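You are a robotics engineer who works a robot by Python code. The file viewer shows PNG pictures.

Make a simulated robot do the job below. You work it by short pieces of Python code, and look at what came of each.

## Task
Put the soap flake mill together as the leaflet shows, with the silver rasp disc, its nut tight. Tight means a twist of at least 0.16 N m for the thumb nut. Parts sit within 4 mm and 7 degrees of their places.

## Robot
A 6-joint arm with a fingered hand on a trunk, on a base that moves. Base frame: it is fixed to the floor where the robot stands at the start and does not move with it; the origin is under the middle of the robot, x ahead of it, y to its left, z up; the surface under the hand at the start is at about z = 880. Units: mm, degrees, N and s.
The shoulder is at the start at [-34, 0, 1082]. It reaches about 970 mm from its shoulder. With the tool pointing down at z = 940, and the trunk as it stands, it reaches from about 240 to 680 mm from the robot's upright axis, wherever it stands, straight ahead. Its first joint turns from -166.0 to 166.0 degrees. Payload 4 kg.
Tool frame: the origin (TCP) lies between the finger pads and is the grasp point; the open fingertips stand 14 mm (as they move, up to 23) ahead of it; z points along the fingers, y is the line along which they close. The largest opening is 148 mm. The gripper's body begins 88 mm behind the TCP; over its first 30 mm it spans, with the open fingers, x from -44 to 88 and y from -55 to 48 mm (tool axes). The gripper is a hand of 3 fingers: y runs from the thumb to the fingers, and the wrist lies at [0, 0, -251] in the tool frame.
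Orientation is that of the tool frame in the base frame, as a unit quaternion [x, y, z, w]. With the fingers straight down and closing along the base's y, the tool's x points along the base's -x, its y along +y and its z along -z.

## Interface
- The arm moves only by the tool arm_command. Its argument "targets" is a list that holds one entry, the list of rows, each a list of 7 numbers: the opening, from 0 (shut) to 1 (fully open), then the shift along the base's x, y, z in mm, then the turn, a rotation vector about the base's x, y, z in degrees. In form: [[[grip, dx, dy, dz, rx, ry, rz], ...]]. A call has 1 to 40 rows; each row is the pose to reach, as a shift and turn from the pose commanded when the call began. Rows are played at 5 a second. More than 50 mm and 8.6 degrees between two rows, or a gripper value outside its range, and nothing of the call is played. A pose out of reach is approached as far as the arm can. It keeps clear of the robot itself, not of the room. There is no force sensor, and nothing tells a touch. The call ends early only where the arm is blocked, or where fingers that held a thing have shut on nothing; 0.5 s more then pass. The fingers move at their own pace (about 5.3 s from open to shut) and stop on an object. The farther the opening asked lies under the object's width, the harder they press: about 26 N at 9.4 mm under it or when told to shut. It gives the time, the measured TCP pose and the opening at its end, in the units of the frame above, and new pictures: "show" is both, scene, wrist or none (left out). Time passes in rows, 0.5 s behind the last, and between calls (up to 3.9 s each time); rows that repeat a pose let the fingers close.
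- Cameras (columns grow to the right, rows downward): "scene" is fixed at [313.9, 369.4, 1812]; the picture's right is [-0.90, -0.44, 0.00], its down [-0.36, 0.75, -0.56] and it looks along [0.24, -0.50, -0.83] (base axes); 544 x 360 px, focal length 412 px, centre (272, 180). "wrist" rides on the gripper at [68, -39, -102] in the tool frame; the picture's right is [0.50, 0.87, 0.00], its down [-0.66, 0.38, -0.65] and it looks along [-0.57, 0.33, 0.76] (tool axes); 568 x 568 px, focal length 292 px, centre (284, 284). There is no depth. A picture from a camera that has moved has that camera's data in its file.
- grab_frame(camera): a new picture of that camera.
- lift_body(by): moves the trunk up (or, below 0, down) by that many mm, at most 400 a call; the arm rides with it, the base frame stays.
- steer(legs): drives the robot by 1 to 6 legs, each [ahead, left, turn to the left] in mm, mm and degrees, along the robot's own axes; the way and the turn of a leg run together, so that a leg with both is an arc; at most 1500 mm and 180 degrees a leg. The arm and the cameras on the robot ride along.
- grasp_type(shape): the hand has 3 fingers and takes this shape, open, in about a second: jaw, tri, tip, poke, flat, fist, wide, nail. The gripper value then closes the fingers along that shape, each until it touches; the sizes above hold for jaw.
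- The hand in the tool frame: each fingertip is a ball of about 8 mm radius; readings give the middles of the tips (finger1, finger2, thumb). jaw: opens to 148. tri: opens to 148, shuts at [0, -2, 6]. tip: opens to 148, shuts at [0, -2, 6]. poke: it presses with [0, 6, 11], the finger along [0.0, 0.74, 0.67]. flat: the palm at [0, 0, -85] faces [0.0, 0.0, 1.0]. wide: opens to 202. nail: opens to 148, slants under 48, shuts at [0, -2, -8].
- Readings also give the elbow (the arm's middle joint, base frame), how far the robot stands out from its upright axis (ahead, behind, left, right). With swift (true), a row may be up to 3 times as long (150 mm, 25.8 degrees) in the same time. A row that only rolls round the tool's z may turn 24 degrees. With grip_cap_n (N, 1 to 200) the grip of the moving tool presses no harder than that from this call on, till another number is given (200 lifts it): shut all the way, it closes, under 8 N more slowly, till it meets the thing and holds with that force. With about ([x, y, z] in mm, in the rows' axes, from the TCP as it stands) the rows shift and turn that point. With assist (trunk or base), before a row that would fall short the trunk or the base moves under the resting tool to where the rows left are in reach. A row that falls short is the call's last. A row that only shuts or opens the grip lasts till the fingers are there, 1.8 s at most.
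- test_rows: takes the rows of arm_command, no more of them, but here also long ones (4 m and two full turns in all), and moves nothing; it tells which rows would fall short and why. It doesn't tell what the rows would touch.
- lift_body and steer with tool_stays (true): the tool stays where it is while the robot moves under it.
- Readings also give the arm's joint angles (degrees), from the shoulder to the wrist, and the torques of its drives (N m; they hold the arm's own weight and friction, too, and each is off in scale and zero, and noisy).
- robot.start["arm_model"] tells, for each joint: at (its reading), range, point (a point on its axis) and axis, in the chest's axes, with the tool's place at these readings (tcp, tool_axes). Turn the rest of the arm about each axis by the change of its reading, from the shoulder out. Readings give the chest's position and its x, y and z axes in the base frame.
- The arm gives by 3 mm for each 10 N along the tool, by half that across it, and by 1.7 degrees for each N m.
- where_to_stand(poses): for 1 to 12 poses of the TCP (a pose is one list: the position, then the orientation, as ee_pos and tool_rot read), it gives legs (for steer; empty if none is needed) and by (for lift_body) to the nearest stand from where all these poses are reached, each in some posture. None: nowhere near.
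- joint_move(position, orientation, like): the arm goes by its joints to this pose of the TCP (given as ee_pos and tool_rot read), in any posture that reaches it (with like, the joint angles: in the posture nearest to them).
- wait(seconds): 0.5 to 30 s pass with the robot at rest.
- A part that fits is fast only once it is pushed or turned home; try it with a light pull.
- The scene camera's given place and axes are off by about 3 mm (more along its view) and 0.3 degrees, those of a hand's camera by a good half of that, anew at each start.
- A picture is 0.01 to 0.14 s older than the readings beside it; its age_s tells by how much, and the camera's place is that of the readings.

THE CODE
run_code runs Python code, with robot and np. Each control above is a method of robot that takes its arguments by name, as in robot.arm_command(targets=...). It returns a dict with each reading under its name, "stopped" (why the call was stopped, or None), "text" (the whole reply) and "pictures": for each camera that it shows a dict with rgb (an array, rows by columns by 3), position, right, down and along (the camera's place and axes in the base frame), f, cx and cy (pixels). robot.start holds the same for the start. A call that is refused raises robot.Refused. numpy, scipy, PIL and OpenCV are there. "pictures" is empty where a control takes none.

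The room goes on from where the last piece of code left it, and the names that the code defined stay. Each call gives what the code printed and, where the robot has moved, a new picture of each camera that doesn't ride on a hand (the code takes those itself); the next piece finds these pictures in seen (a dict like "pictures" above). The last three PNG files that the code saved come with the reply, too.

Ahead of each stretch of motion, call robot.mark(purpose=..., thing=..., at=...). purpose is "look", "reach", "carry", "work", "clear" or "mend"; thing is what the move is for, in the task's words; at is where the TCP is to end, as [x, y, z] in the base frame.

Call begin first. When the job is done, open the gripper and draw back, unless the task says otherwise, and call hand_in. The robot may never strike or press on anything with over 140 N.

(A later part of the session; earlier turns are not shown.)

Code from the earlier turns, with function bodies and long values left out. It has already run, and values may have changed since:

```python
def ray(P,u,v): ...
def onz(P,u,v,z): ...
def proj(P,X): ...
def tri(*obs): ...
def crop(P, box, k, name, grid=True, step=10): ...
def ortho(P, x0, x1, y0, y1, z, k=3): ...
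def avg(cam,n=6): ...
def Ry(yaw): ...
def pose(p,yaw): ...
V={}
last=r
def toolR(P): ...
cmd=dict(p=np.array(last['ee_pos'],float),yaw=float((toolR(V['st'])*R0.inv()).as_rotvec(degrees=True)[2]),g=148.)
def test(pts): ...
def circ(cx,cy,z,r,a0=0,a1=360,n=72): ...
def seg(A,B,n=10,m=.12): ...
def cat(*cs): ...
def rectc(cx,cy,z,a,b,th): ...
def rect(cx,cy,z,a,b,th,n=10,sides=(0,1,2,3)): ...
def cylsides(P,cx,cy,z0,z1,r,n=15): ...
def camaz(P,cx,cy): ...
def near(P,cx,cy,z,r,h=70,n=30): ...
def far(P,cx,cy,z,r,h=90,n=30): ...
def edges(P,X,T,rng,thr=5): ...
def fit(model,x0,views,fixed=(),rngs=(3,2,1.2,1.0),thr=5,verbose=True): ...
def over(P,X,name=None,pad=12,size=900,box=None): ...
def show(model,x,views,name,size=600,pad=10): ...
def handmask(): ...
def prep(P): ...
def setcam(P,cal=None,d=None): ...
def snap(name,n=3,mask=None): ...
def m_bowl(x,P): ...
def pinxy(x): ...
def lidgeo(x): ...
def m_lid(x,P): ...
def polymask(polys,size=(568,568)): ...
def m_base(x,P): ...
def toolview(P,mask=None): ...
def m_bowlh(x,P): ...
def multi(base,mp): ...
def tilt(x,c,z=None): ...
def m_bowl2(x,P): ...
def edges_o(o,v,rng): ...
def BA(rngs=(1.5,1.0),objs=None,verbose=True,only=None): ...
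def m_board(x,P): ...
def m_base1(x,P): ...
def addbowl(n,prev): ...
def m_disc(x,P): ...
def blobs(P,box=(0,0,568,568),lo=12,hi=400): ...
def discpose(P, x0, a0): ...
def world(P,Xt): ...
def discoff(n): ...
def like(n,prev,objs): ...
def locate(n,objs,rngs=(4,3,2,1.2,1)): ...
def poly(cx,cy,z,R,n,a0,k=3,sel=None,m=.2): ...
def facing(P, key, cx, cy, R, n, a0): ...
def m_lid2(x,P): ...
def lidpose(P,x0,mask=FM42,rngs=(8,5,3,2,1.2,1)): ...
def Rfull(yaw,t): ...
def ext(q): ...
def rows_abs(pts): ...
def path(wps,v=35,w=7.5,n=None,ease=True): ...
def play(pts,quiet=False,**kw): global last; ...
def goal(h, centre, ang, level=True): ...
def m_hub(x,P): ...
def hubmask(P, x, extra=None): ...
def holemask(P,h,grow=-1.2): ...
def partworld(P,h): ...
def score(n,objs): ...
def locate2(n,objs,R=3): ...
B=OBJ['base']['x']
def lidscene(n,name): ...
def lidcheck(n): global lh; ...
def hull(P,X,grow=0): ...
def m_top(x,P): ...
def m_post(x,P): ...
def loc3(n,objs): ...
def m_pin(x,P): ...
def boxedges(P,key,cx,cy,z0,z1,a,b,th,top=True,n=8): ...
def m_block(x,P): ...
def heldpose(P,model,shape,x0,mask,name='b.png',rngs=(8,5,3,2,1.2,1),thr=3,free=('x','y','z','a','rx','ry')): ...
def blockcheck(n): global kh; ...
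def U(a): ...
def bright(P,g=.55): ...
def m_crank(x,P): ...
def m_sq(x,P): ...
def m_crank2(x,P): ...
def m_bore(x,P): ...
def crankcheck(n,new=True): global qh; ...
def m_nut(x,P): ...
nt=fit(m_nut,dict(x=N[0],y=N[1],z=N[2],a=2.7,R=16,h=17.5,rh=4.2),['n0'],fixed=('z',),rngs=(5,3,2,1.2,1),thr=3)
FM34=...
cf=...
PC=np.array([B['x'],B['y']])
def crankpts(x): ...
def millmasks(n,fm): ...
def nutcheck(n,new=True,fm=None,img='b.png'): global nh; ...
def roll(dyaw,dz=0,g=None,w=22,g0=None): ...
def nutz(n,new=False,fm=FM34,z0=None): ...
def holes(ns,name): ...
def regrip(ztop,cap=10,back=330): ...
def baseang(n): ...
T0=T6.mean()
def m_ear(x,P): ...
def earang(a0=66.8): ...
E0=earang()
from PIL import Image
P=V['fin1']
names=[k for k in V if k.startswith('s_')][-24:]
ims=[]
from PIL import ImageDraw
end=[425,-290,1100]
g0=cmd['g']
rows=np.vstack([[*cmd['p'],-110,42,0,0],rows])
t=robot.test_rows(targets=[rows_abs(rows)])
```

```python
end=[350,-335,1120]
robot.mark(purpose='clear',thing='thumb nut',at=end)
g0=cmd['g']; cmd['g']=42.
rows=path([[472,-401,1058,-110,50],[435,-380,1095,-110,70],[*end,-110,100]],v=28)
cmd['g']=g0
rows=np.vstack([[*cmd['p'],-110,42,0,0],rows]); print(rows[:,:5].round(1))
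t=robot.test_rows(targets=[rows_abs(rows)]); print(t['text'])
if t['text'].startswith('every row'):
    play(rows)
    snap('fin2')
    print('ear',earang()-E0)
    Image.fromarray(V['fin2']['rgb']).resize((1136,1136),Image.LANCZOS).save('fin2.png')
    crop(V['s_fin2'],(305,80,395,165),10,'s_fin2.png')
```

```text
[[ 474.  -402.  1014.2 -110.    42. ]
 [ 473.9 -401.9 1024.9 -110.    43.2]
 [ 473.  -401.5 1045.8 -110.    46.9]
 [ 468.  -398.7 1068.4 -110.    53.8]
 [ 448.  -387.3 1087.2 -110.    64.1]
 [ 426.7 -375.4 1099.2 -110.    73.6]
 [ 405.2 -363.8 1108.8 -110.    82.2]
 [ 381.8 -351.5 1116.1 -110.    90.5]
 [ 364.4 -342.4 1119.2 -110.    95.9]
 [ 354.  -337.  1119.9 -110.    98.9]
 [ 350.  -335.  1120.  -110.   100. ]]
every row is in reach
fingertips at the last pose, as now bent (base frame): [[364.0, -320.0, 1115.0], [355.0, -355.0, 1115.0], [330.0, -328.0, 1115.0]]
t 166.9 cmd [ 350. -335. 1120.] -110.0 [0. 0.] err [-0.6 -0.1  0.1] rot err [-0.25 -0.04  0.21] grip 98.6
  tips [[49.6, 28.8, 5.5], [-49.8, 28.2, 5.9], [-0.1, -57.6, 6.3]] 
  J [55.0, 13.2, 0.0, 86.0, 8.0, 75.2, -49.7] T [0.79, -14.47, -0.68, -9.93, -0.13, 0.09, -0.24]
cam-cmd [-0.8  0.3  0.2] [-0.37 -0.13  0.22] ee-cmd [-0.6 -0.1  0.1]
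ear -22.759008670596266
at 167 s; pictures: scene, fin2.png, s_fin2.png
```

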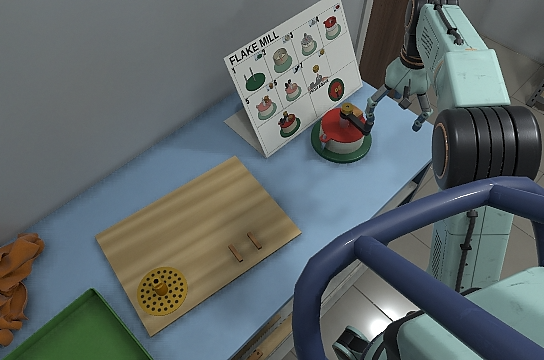

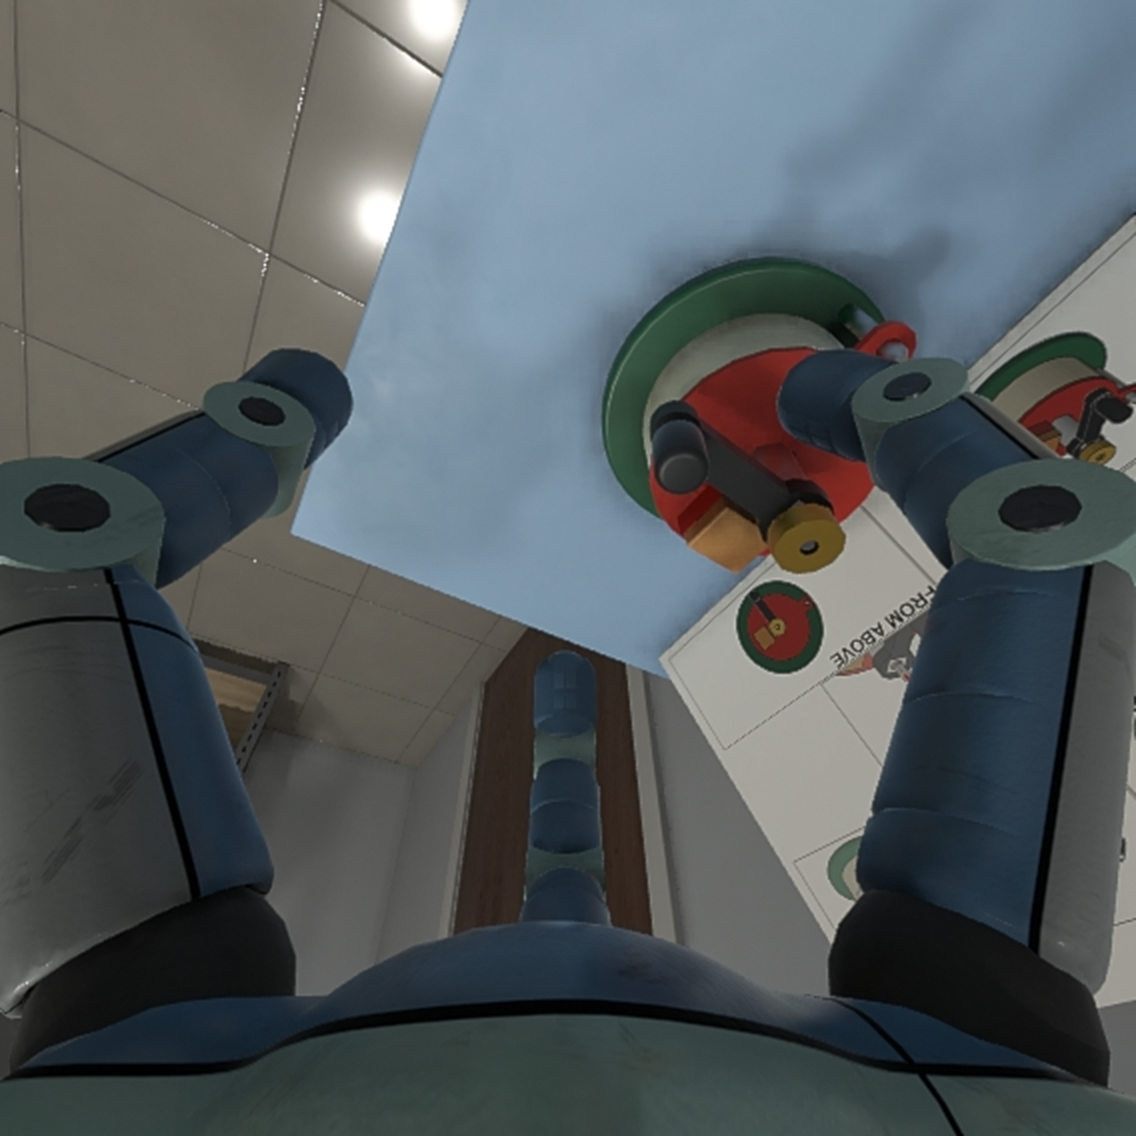

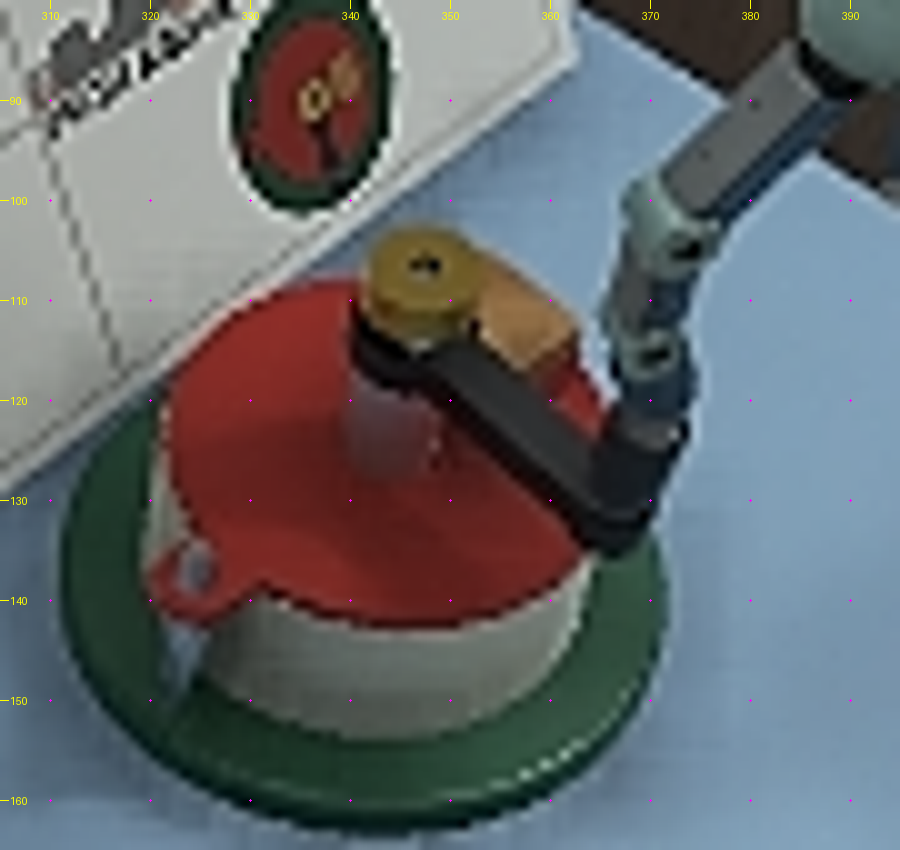

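```python
crop(bright(V['fin2'],1.5),(310,180,450,300),8,'a.png')
crop(bright(V['fin0'],2),(435,115,568,250),8,'b.png')
crop(bright(V['fin0'],2),(330,335,430,485),7,'c.png')
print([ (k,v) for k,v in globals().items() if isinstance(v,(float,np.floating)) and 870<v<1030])
print(B)
print([k for k in V if not k.startswith('s_')])
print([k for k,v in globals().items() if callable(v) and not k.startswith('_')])
```

```text
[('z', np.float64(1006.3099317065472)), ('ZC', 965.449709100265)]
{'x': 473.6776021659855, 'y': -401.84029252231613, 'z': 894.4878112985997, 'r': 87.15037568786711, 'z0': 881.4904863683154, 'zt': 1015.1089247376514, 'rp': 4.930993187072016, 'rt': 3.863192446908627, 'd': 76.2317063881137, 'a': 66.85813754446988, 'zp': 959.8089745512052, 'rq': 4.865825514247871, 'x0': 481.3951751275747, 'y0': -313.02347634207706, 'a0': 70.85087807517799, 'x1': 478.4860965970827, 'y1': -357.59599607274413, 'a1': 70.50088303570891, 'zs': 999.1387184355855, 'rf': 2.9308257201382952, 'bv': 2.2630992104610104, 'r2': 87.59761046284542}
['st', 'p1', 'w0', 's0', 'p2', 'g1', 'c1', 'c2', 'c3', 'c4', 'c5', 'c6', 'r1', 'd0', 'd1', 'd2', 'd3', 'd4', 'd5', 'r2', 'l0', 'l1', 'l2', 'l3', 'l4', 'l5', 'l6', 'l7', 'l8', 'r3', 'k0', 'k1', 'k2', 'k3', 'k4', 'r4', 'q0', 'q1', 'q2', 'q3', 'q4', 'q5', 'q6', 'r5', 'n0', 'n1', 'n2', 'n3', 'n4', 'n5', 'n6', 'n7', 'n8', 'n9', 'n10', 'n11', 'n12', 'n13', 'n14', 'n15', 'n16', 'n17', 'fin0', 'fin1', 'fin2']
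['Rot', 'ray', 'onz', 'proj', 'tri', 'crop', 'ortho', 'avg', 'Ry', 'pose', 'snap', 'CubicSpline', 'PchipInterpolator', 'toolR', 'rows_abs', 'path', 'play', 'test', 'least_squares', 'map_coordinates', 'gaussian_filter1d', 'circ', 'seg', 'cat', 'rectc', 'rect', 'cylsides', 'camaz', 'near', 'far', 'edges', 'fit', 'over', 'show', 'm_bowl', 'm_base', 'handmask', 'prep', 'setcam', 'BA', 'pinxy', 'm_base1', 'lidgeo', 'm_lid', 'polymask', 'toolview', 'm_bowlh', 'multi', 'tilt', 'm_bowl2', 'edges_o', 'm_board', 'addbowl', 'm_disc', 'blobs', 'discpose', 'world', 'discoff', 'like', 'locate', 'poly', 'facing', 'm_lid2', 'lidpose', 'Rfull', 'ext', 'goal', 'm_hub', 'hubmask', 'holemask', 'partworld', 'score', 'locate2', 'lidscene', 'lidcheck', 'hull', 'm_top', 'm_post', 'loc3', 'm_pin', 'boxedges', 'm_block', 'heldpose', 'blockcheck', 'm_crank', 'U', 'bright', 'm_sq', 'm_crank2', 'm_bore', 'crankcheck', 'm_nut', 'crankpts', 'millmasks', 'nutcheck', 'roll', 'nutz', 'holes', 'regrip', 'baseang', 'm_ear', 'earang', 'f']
at 167 s; pictures: a.png, b.png, c.png
```

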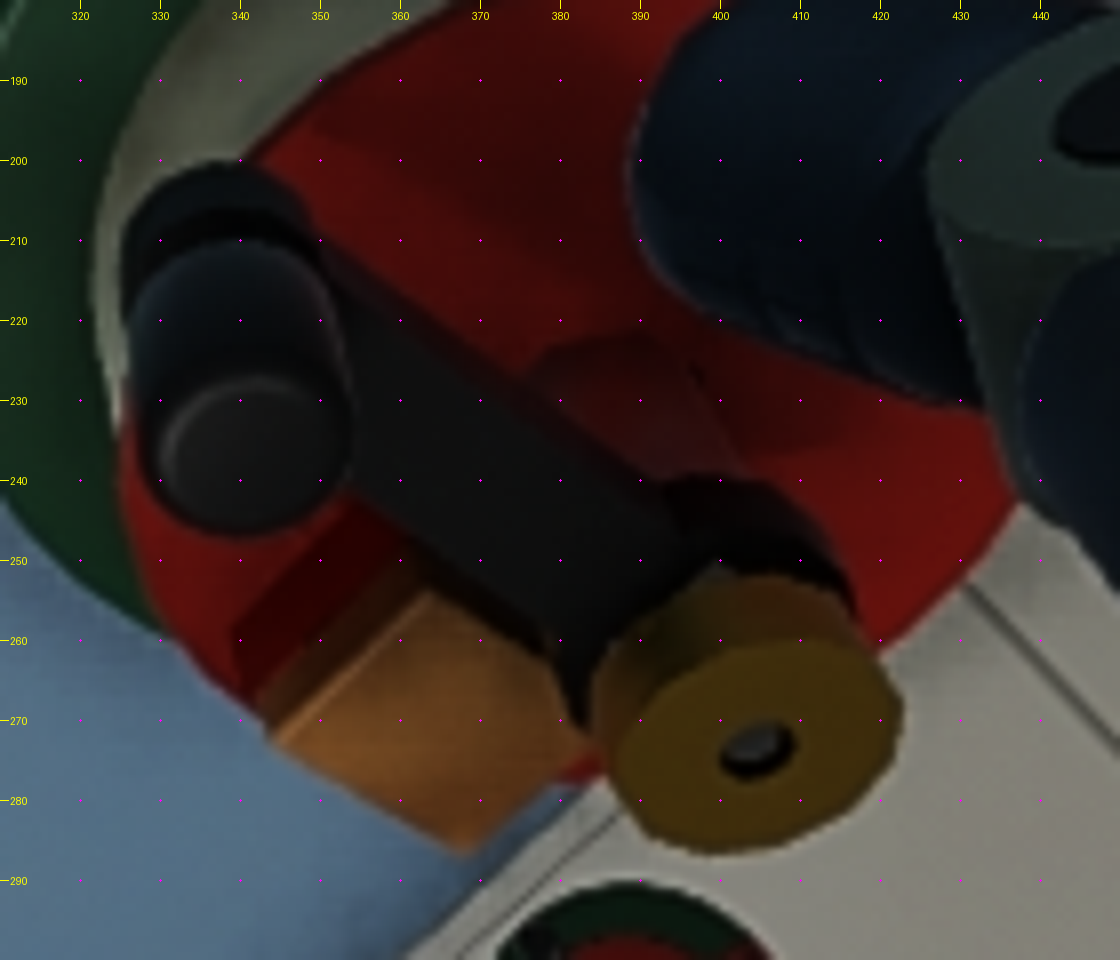

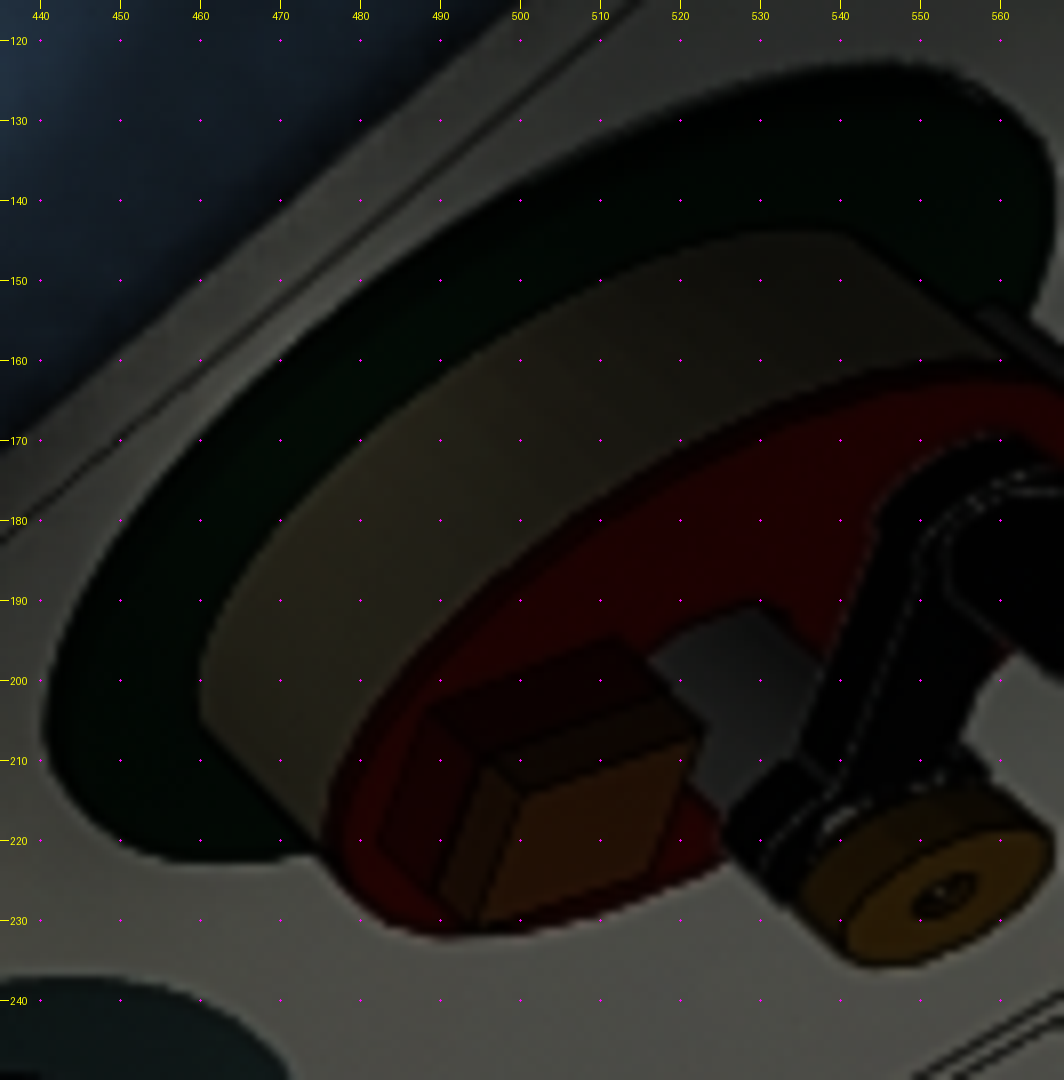

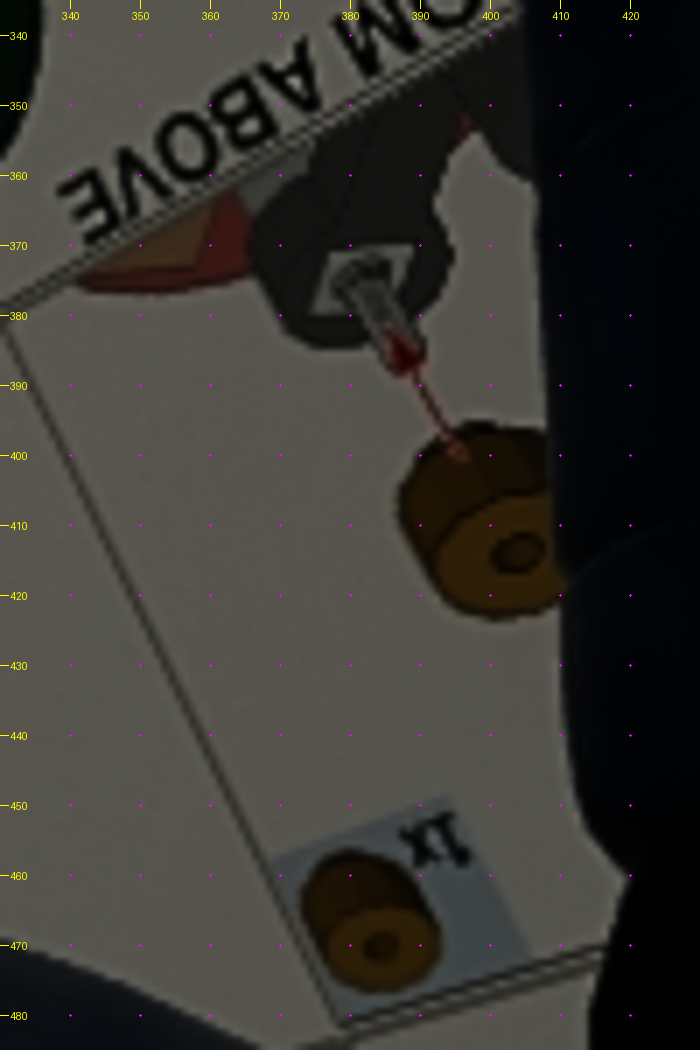

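```python
a=crop(bright(V['fin0'],.55),(498,170,568,245),11,None,grid=False).rotate(125,Image.BICUBIC)
b=crop(bright(V['fin2'],.55),(360,220,430,295),11,None,grid=False).rotate(155,Image.BICUBIC)
Image.fromarray(np.hstack([np.array(a),np.array(b)])).save('a.png')
# other views of the finished panel
ims=[np.array(Image.fromarray(V[k]['rgb']).resize((380,380))) for k in ('n2','n5','n6','n7','n8','n11','n14','n16')]
Image.fromarray(np.vstack([np.hstack(ims[:4]),np.hstack(ims[4:])])).save('b.png')
P=V['fin2']
```

```text
at 167 s; pictures: a.png, b.png
```

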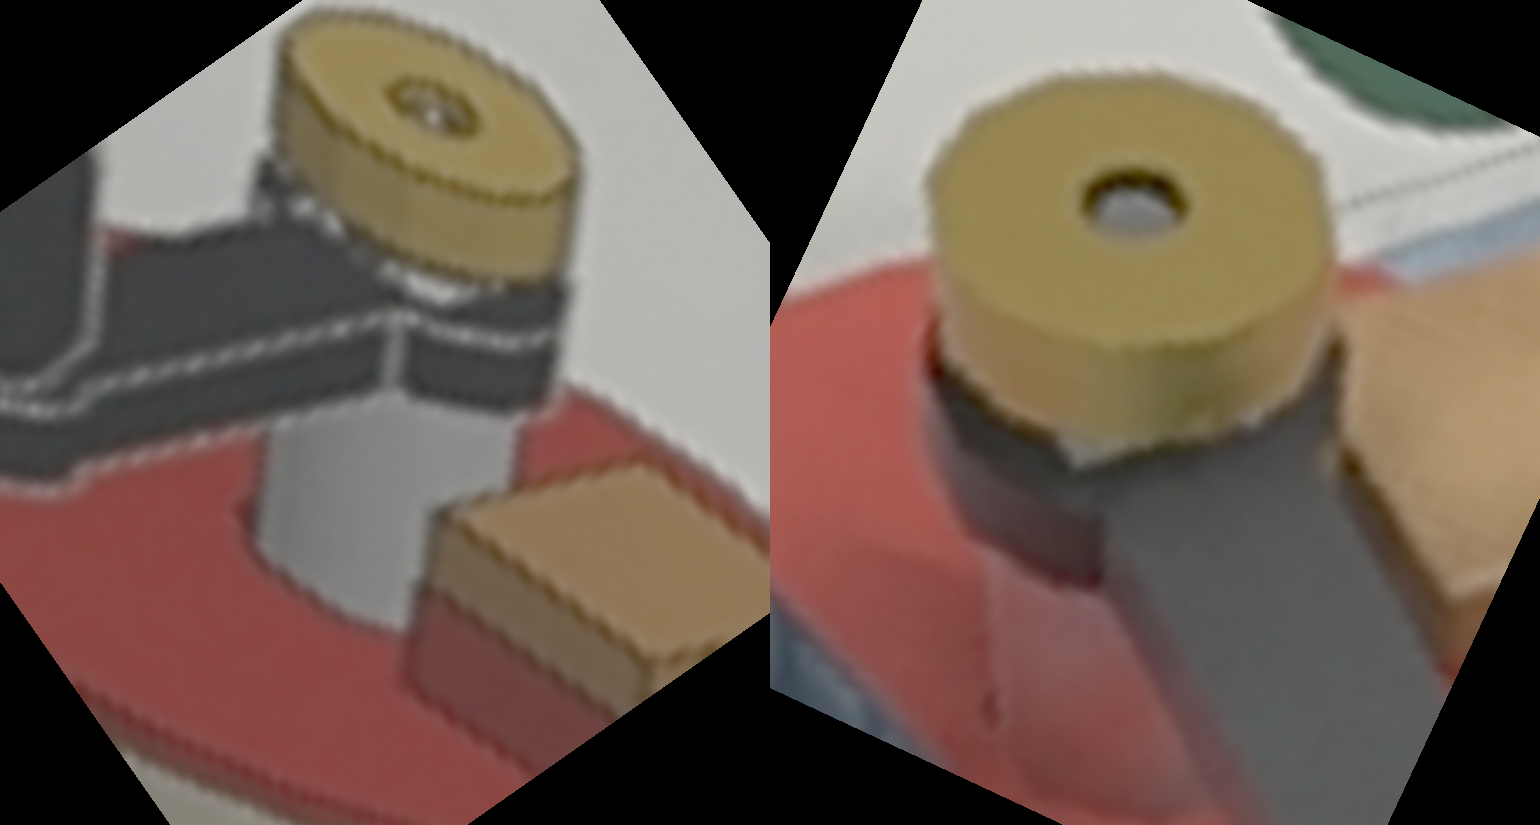

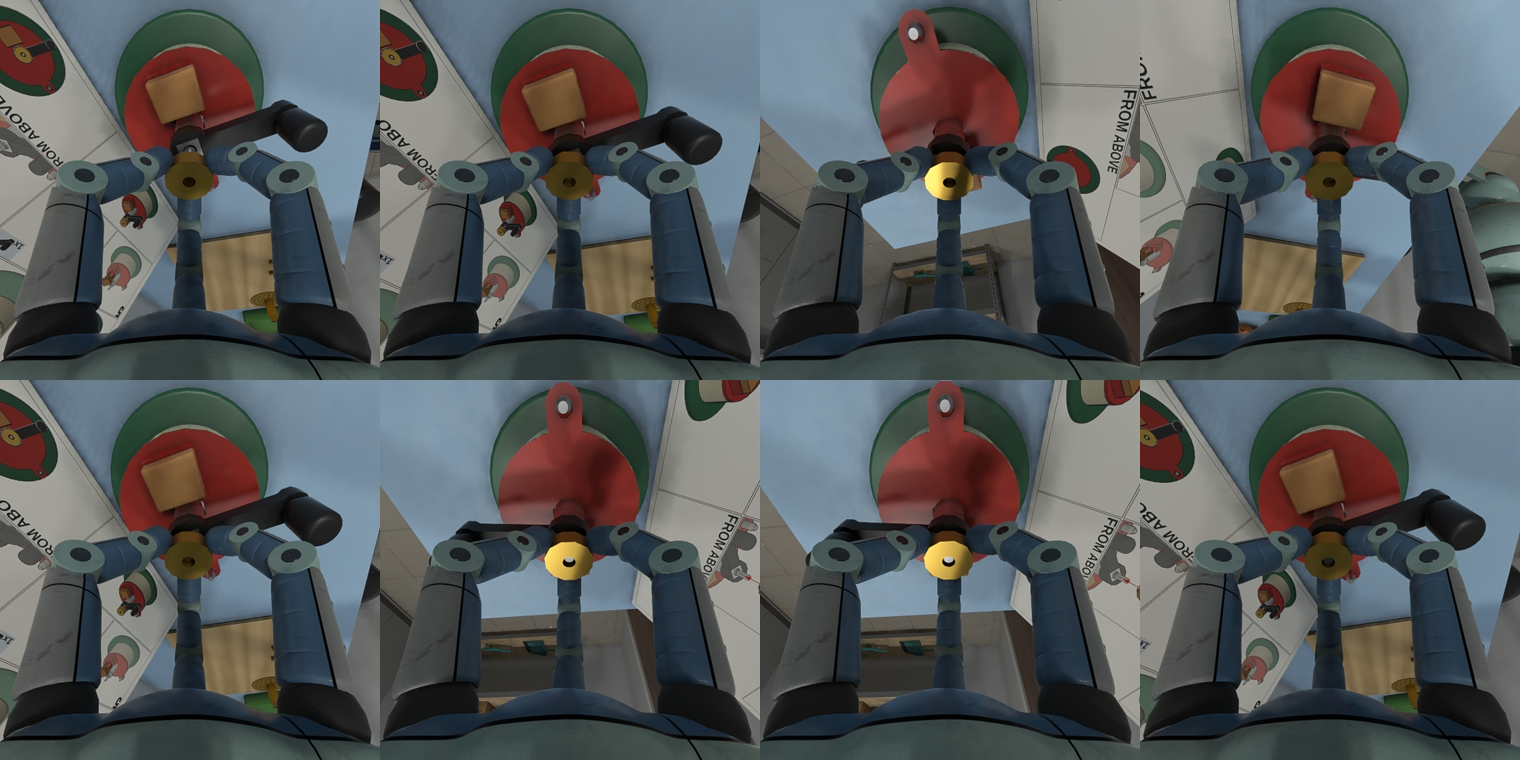

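```python
P=V['fin2']
fm=polymask([[(385,195),(395,172),(470,172),(568,230),(568,568),(0,568),(0,225),(140,170),(180,185),(178,215),(85,300),(150,490),(258,462),(265,322),(300,322),(308,462),(410,490),(470,280),(432,236),(392,220)]])
millmasks('fin2',fm); locate2('fin2',['base','lid'])
P['mask']=fm; res=[]
for a in np.arange(0,30,5.):
    P.get('_face',{}).pop('n12',None)
    x=fit(m_nut,{**nt,'x':PC[0],'y':PC[1],'z':1017.5,'a':a},['fin2'],fixed=('z','h'),rngs=(2,1.2,1,1),thr=3,verbose=False)
    e,nn,ok=edges(P,*m_nut(x,P),1.5,3); r=np.abs(((proj(P,m_nut(x,P)[0])-e)*nn).sum(1)[ok]); print(round(x['a']%30,1),round(x['x'],1),round(x['y'],1),round(x['R'],2),round(np.minimum(r,.6).mean(),3))
print('angle while gripped',(-110+26.4)%30)
for n,m in (('fin2',fm),('fin1',FM34),('n16',FM34)):
    Q=V[n]; Q['mask']=m|hull(Q,np.vstack([circ(*PC,z,16.5,n=24)[0] for z in (1005,1019)]),2)
c3=fit(m_crank,cf,['fin2','fin1','n16'],fixed=('L','R','t','s','w','hk','rk','s2'),rngs=(4,2,1.2,1),thr=3)
c4=fit(m_crank,cf,['fin2','fin1'],fixed=('L','R','t','s','w','hk','rk','s2'),rngs=(4,2,1.2,1),thr=3)
print('lean',np.hypot(c3['rx'],c3['ry']),np.hypot(c4['rx'],c4['ry']))
ims=[]
for n in ('fin2','fin1','n16'):
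    Q=V[n]; Q.pop('mask'); Qb={**Q,'rgb':bright(Q,.55)['rgb'] if isinstance(bright(Q,.55),dict) else bright(Q,.55)}
    over(Qb,m_crank(c3,Q)[0],f'o_{n}.png')
```

```text
fin2 d [ 0.98 -0.69  0.28 -0.01 -0.01 -0.  ] tcp-cmd [ 0.26 -0.61  0.45] n 55 med 0.16
4.6 473.7 -401.5 15.97 0.138
5.0 473.7 -401.5 15.96 0.148
4.9 473.7 -401.5 15.97 0.151
5.4 473.7 -401.5 15.96 0.144
22.4 473.7 -401.5 16.1 0.208
4.5 473.7 -401.5 15.97 0.147
angle while gripped 6.400000000000006
{'x': 472.83, 'y': -401.33, 'z': 999.75, 'a': 155.73, 'L': 74.71, 'R': 17.57, 't': 12.1, 's': 18.75, 'w': 18.04, 'hk': 33.35, 'rk': 10.76, 's2': 18.9, 'rx': -1.99, 'ry': -6.02} [(69, 0.25), (74, 0.17), (54, 0.16)]
{'x': 473.08, 'y': -401.71, 'z': 999.05, 'a': 155.19, 'L': 74.71, 'R': 17.57, 't': 12.1, 's': 18.75, 'w': 18.04, 'hk': 33.35, 'rk': 10.76, 's2': 18.9, 'rx': -1.92, 'ry': -4.77} [(70, 0.22), (77, 0.15)]
lean 6.337127390729911 5.147171421789022
at 167 s; pictures: o_fin2.png, o_fin1.png, o_n16.png
```

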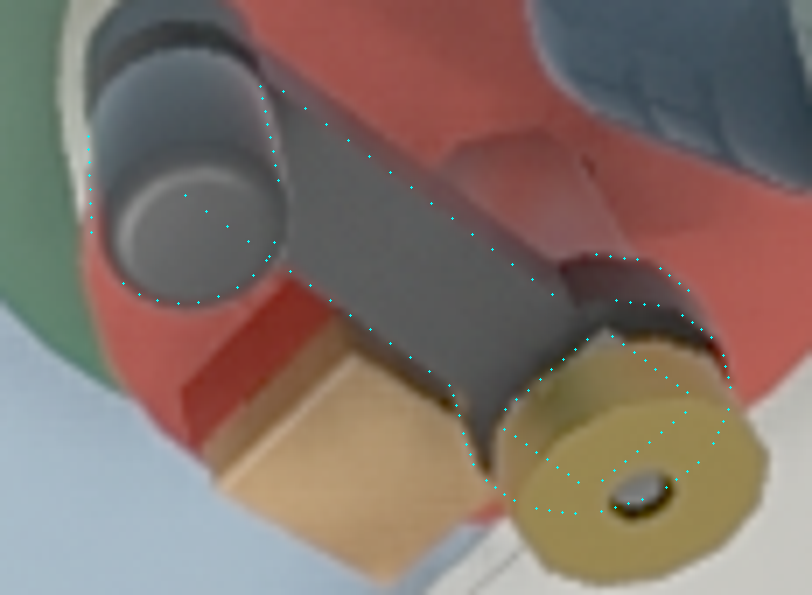

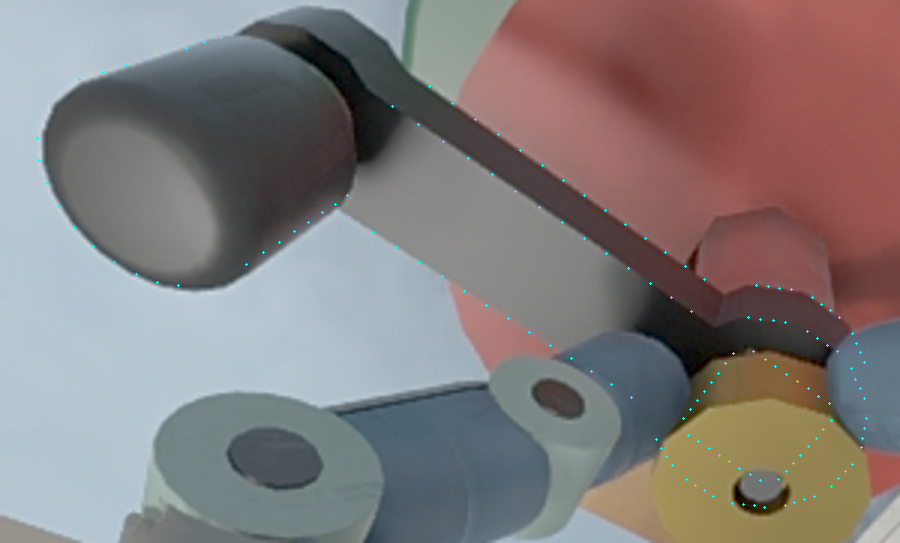

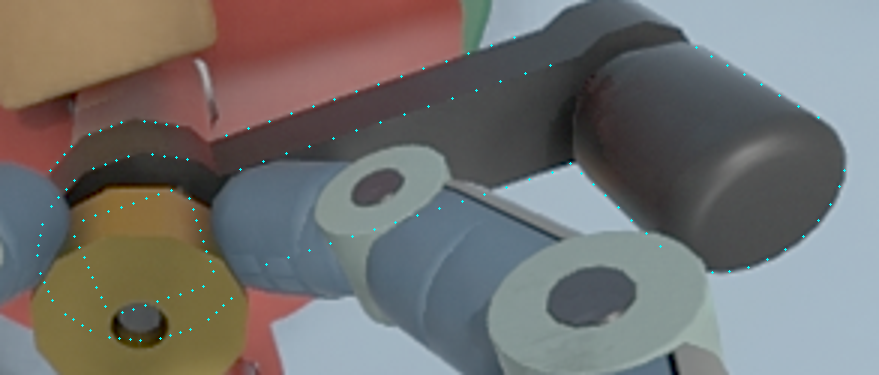

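Request:
hand_in()

```text
Handed in.
```

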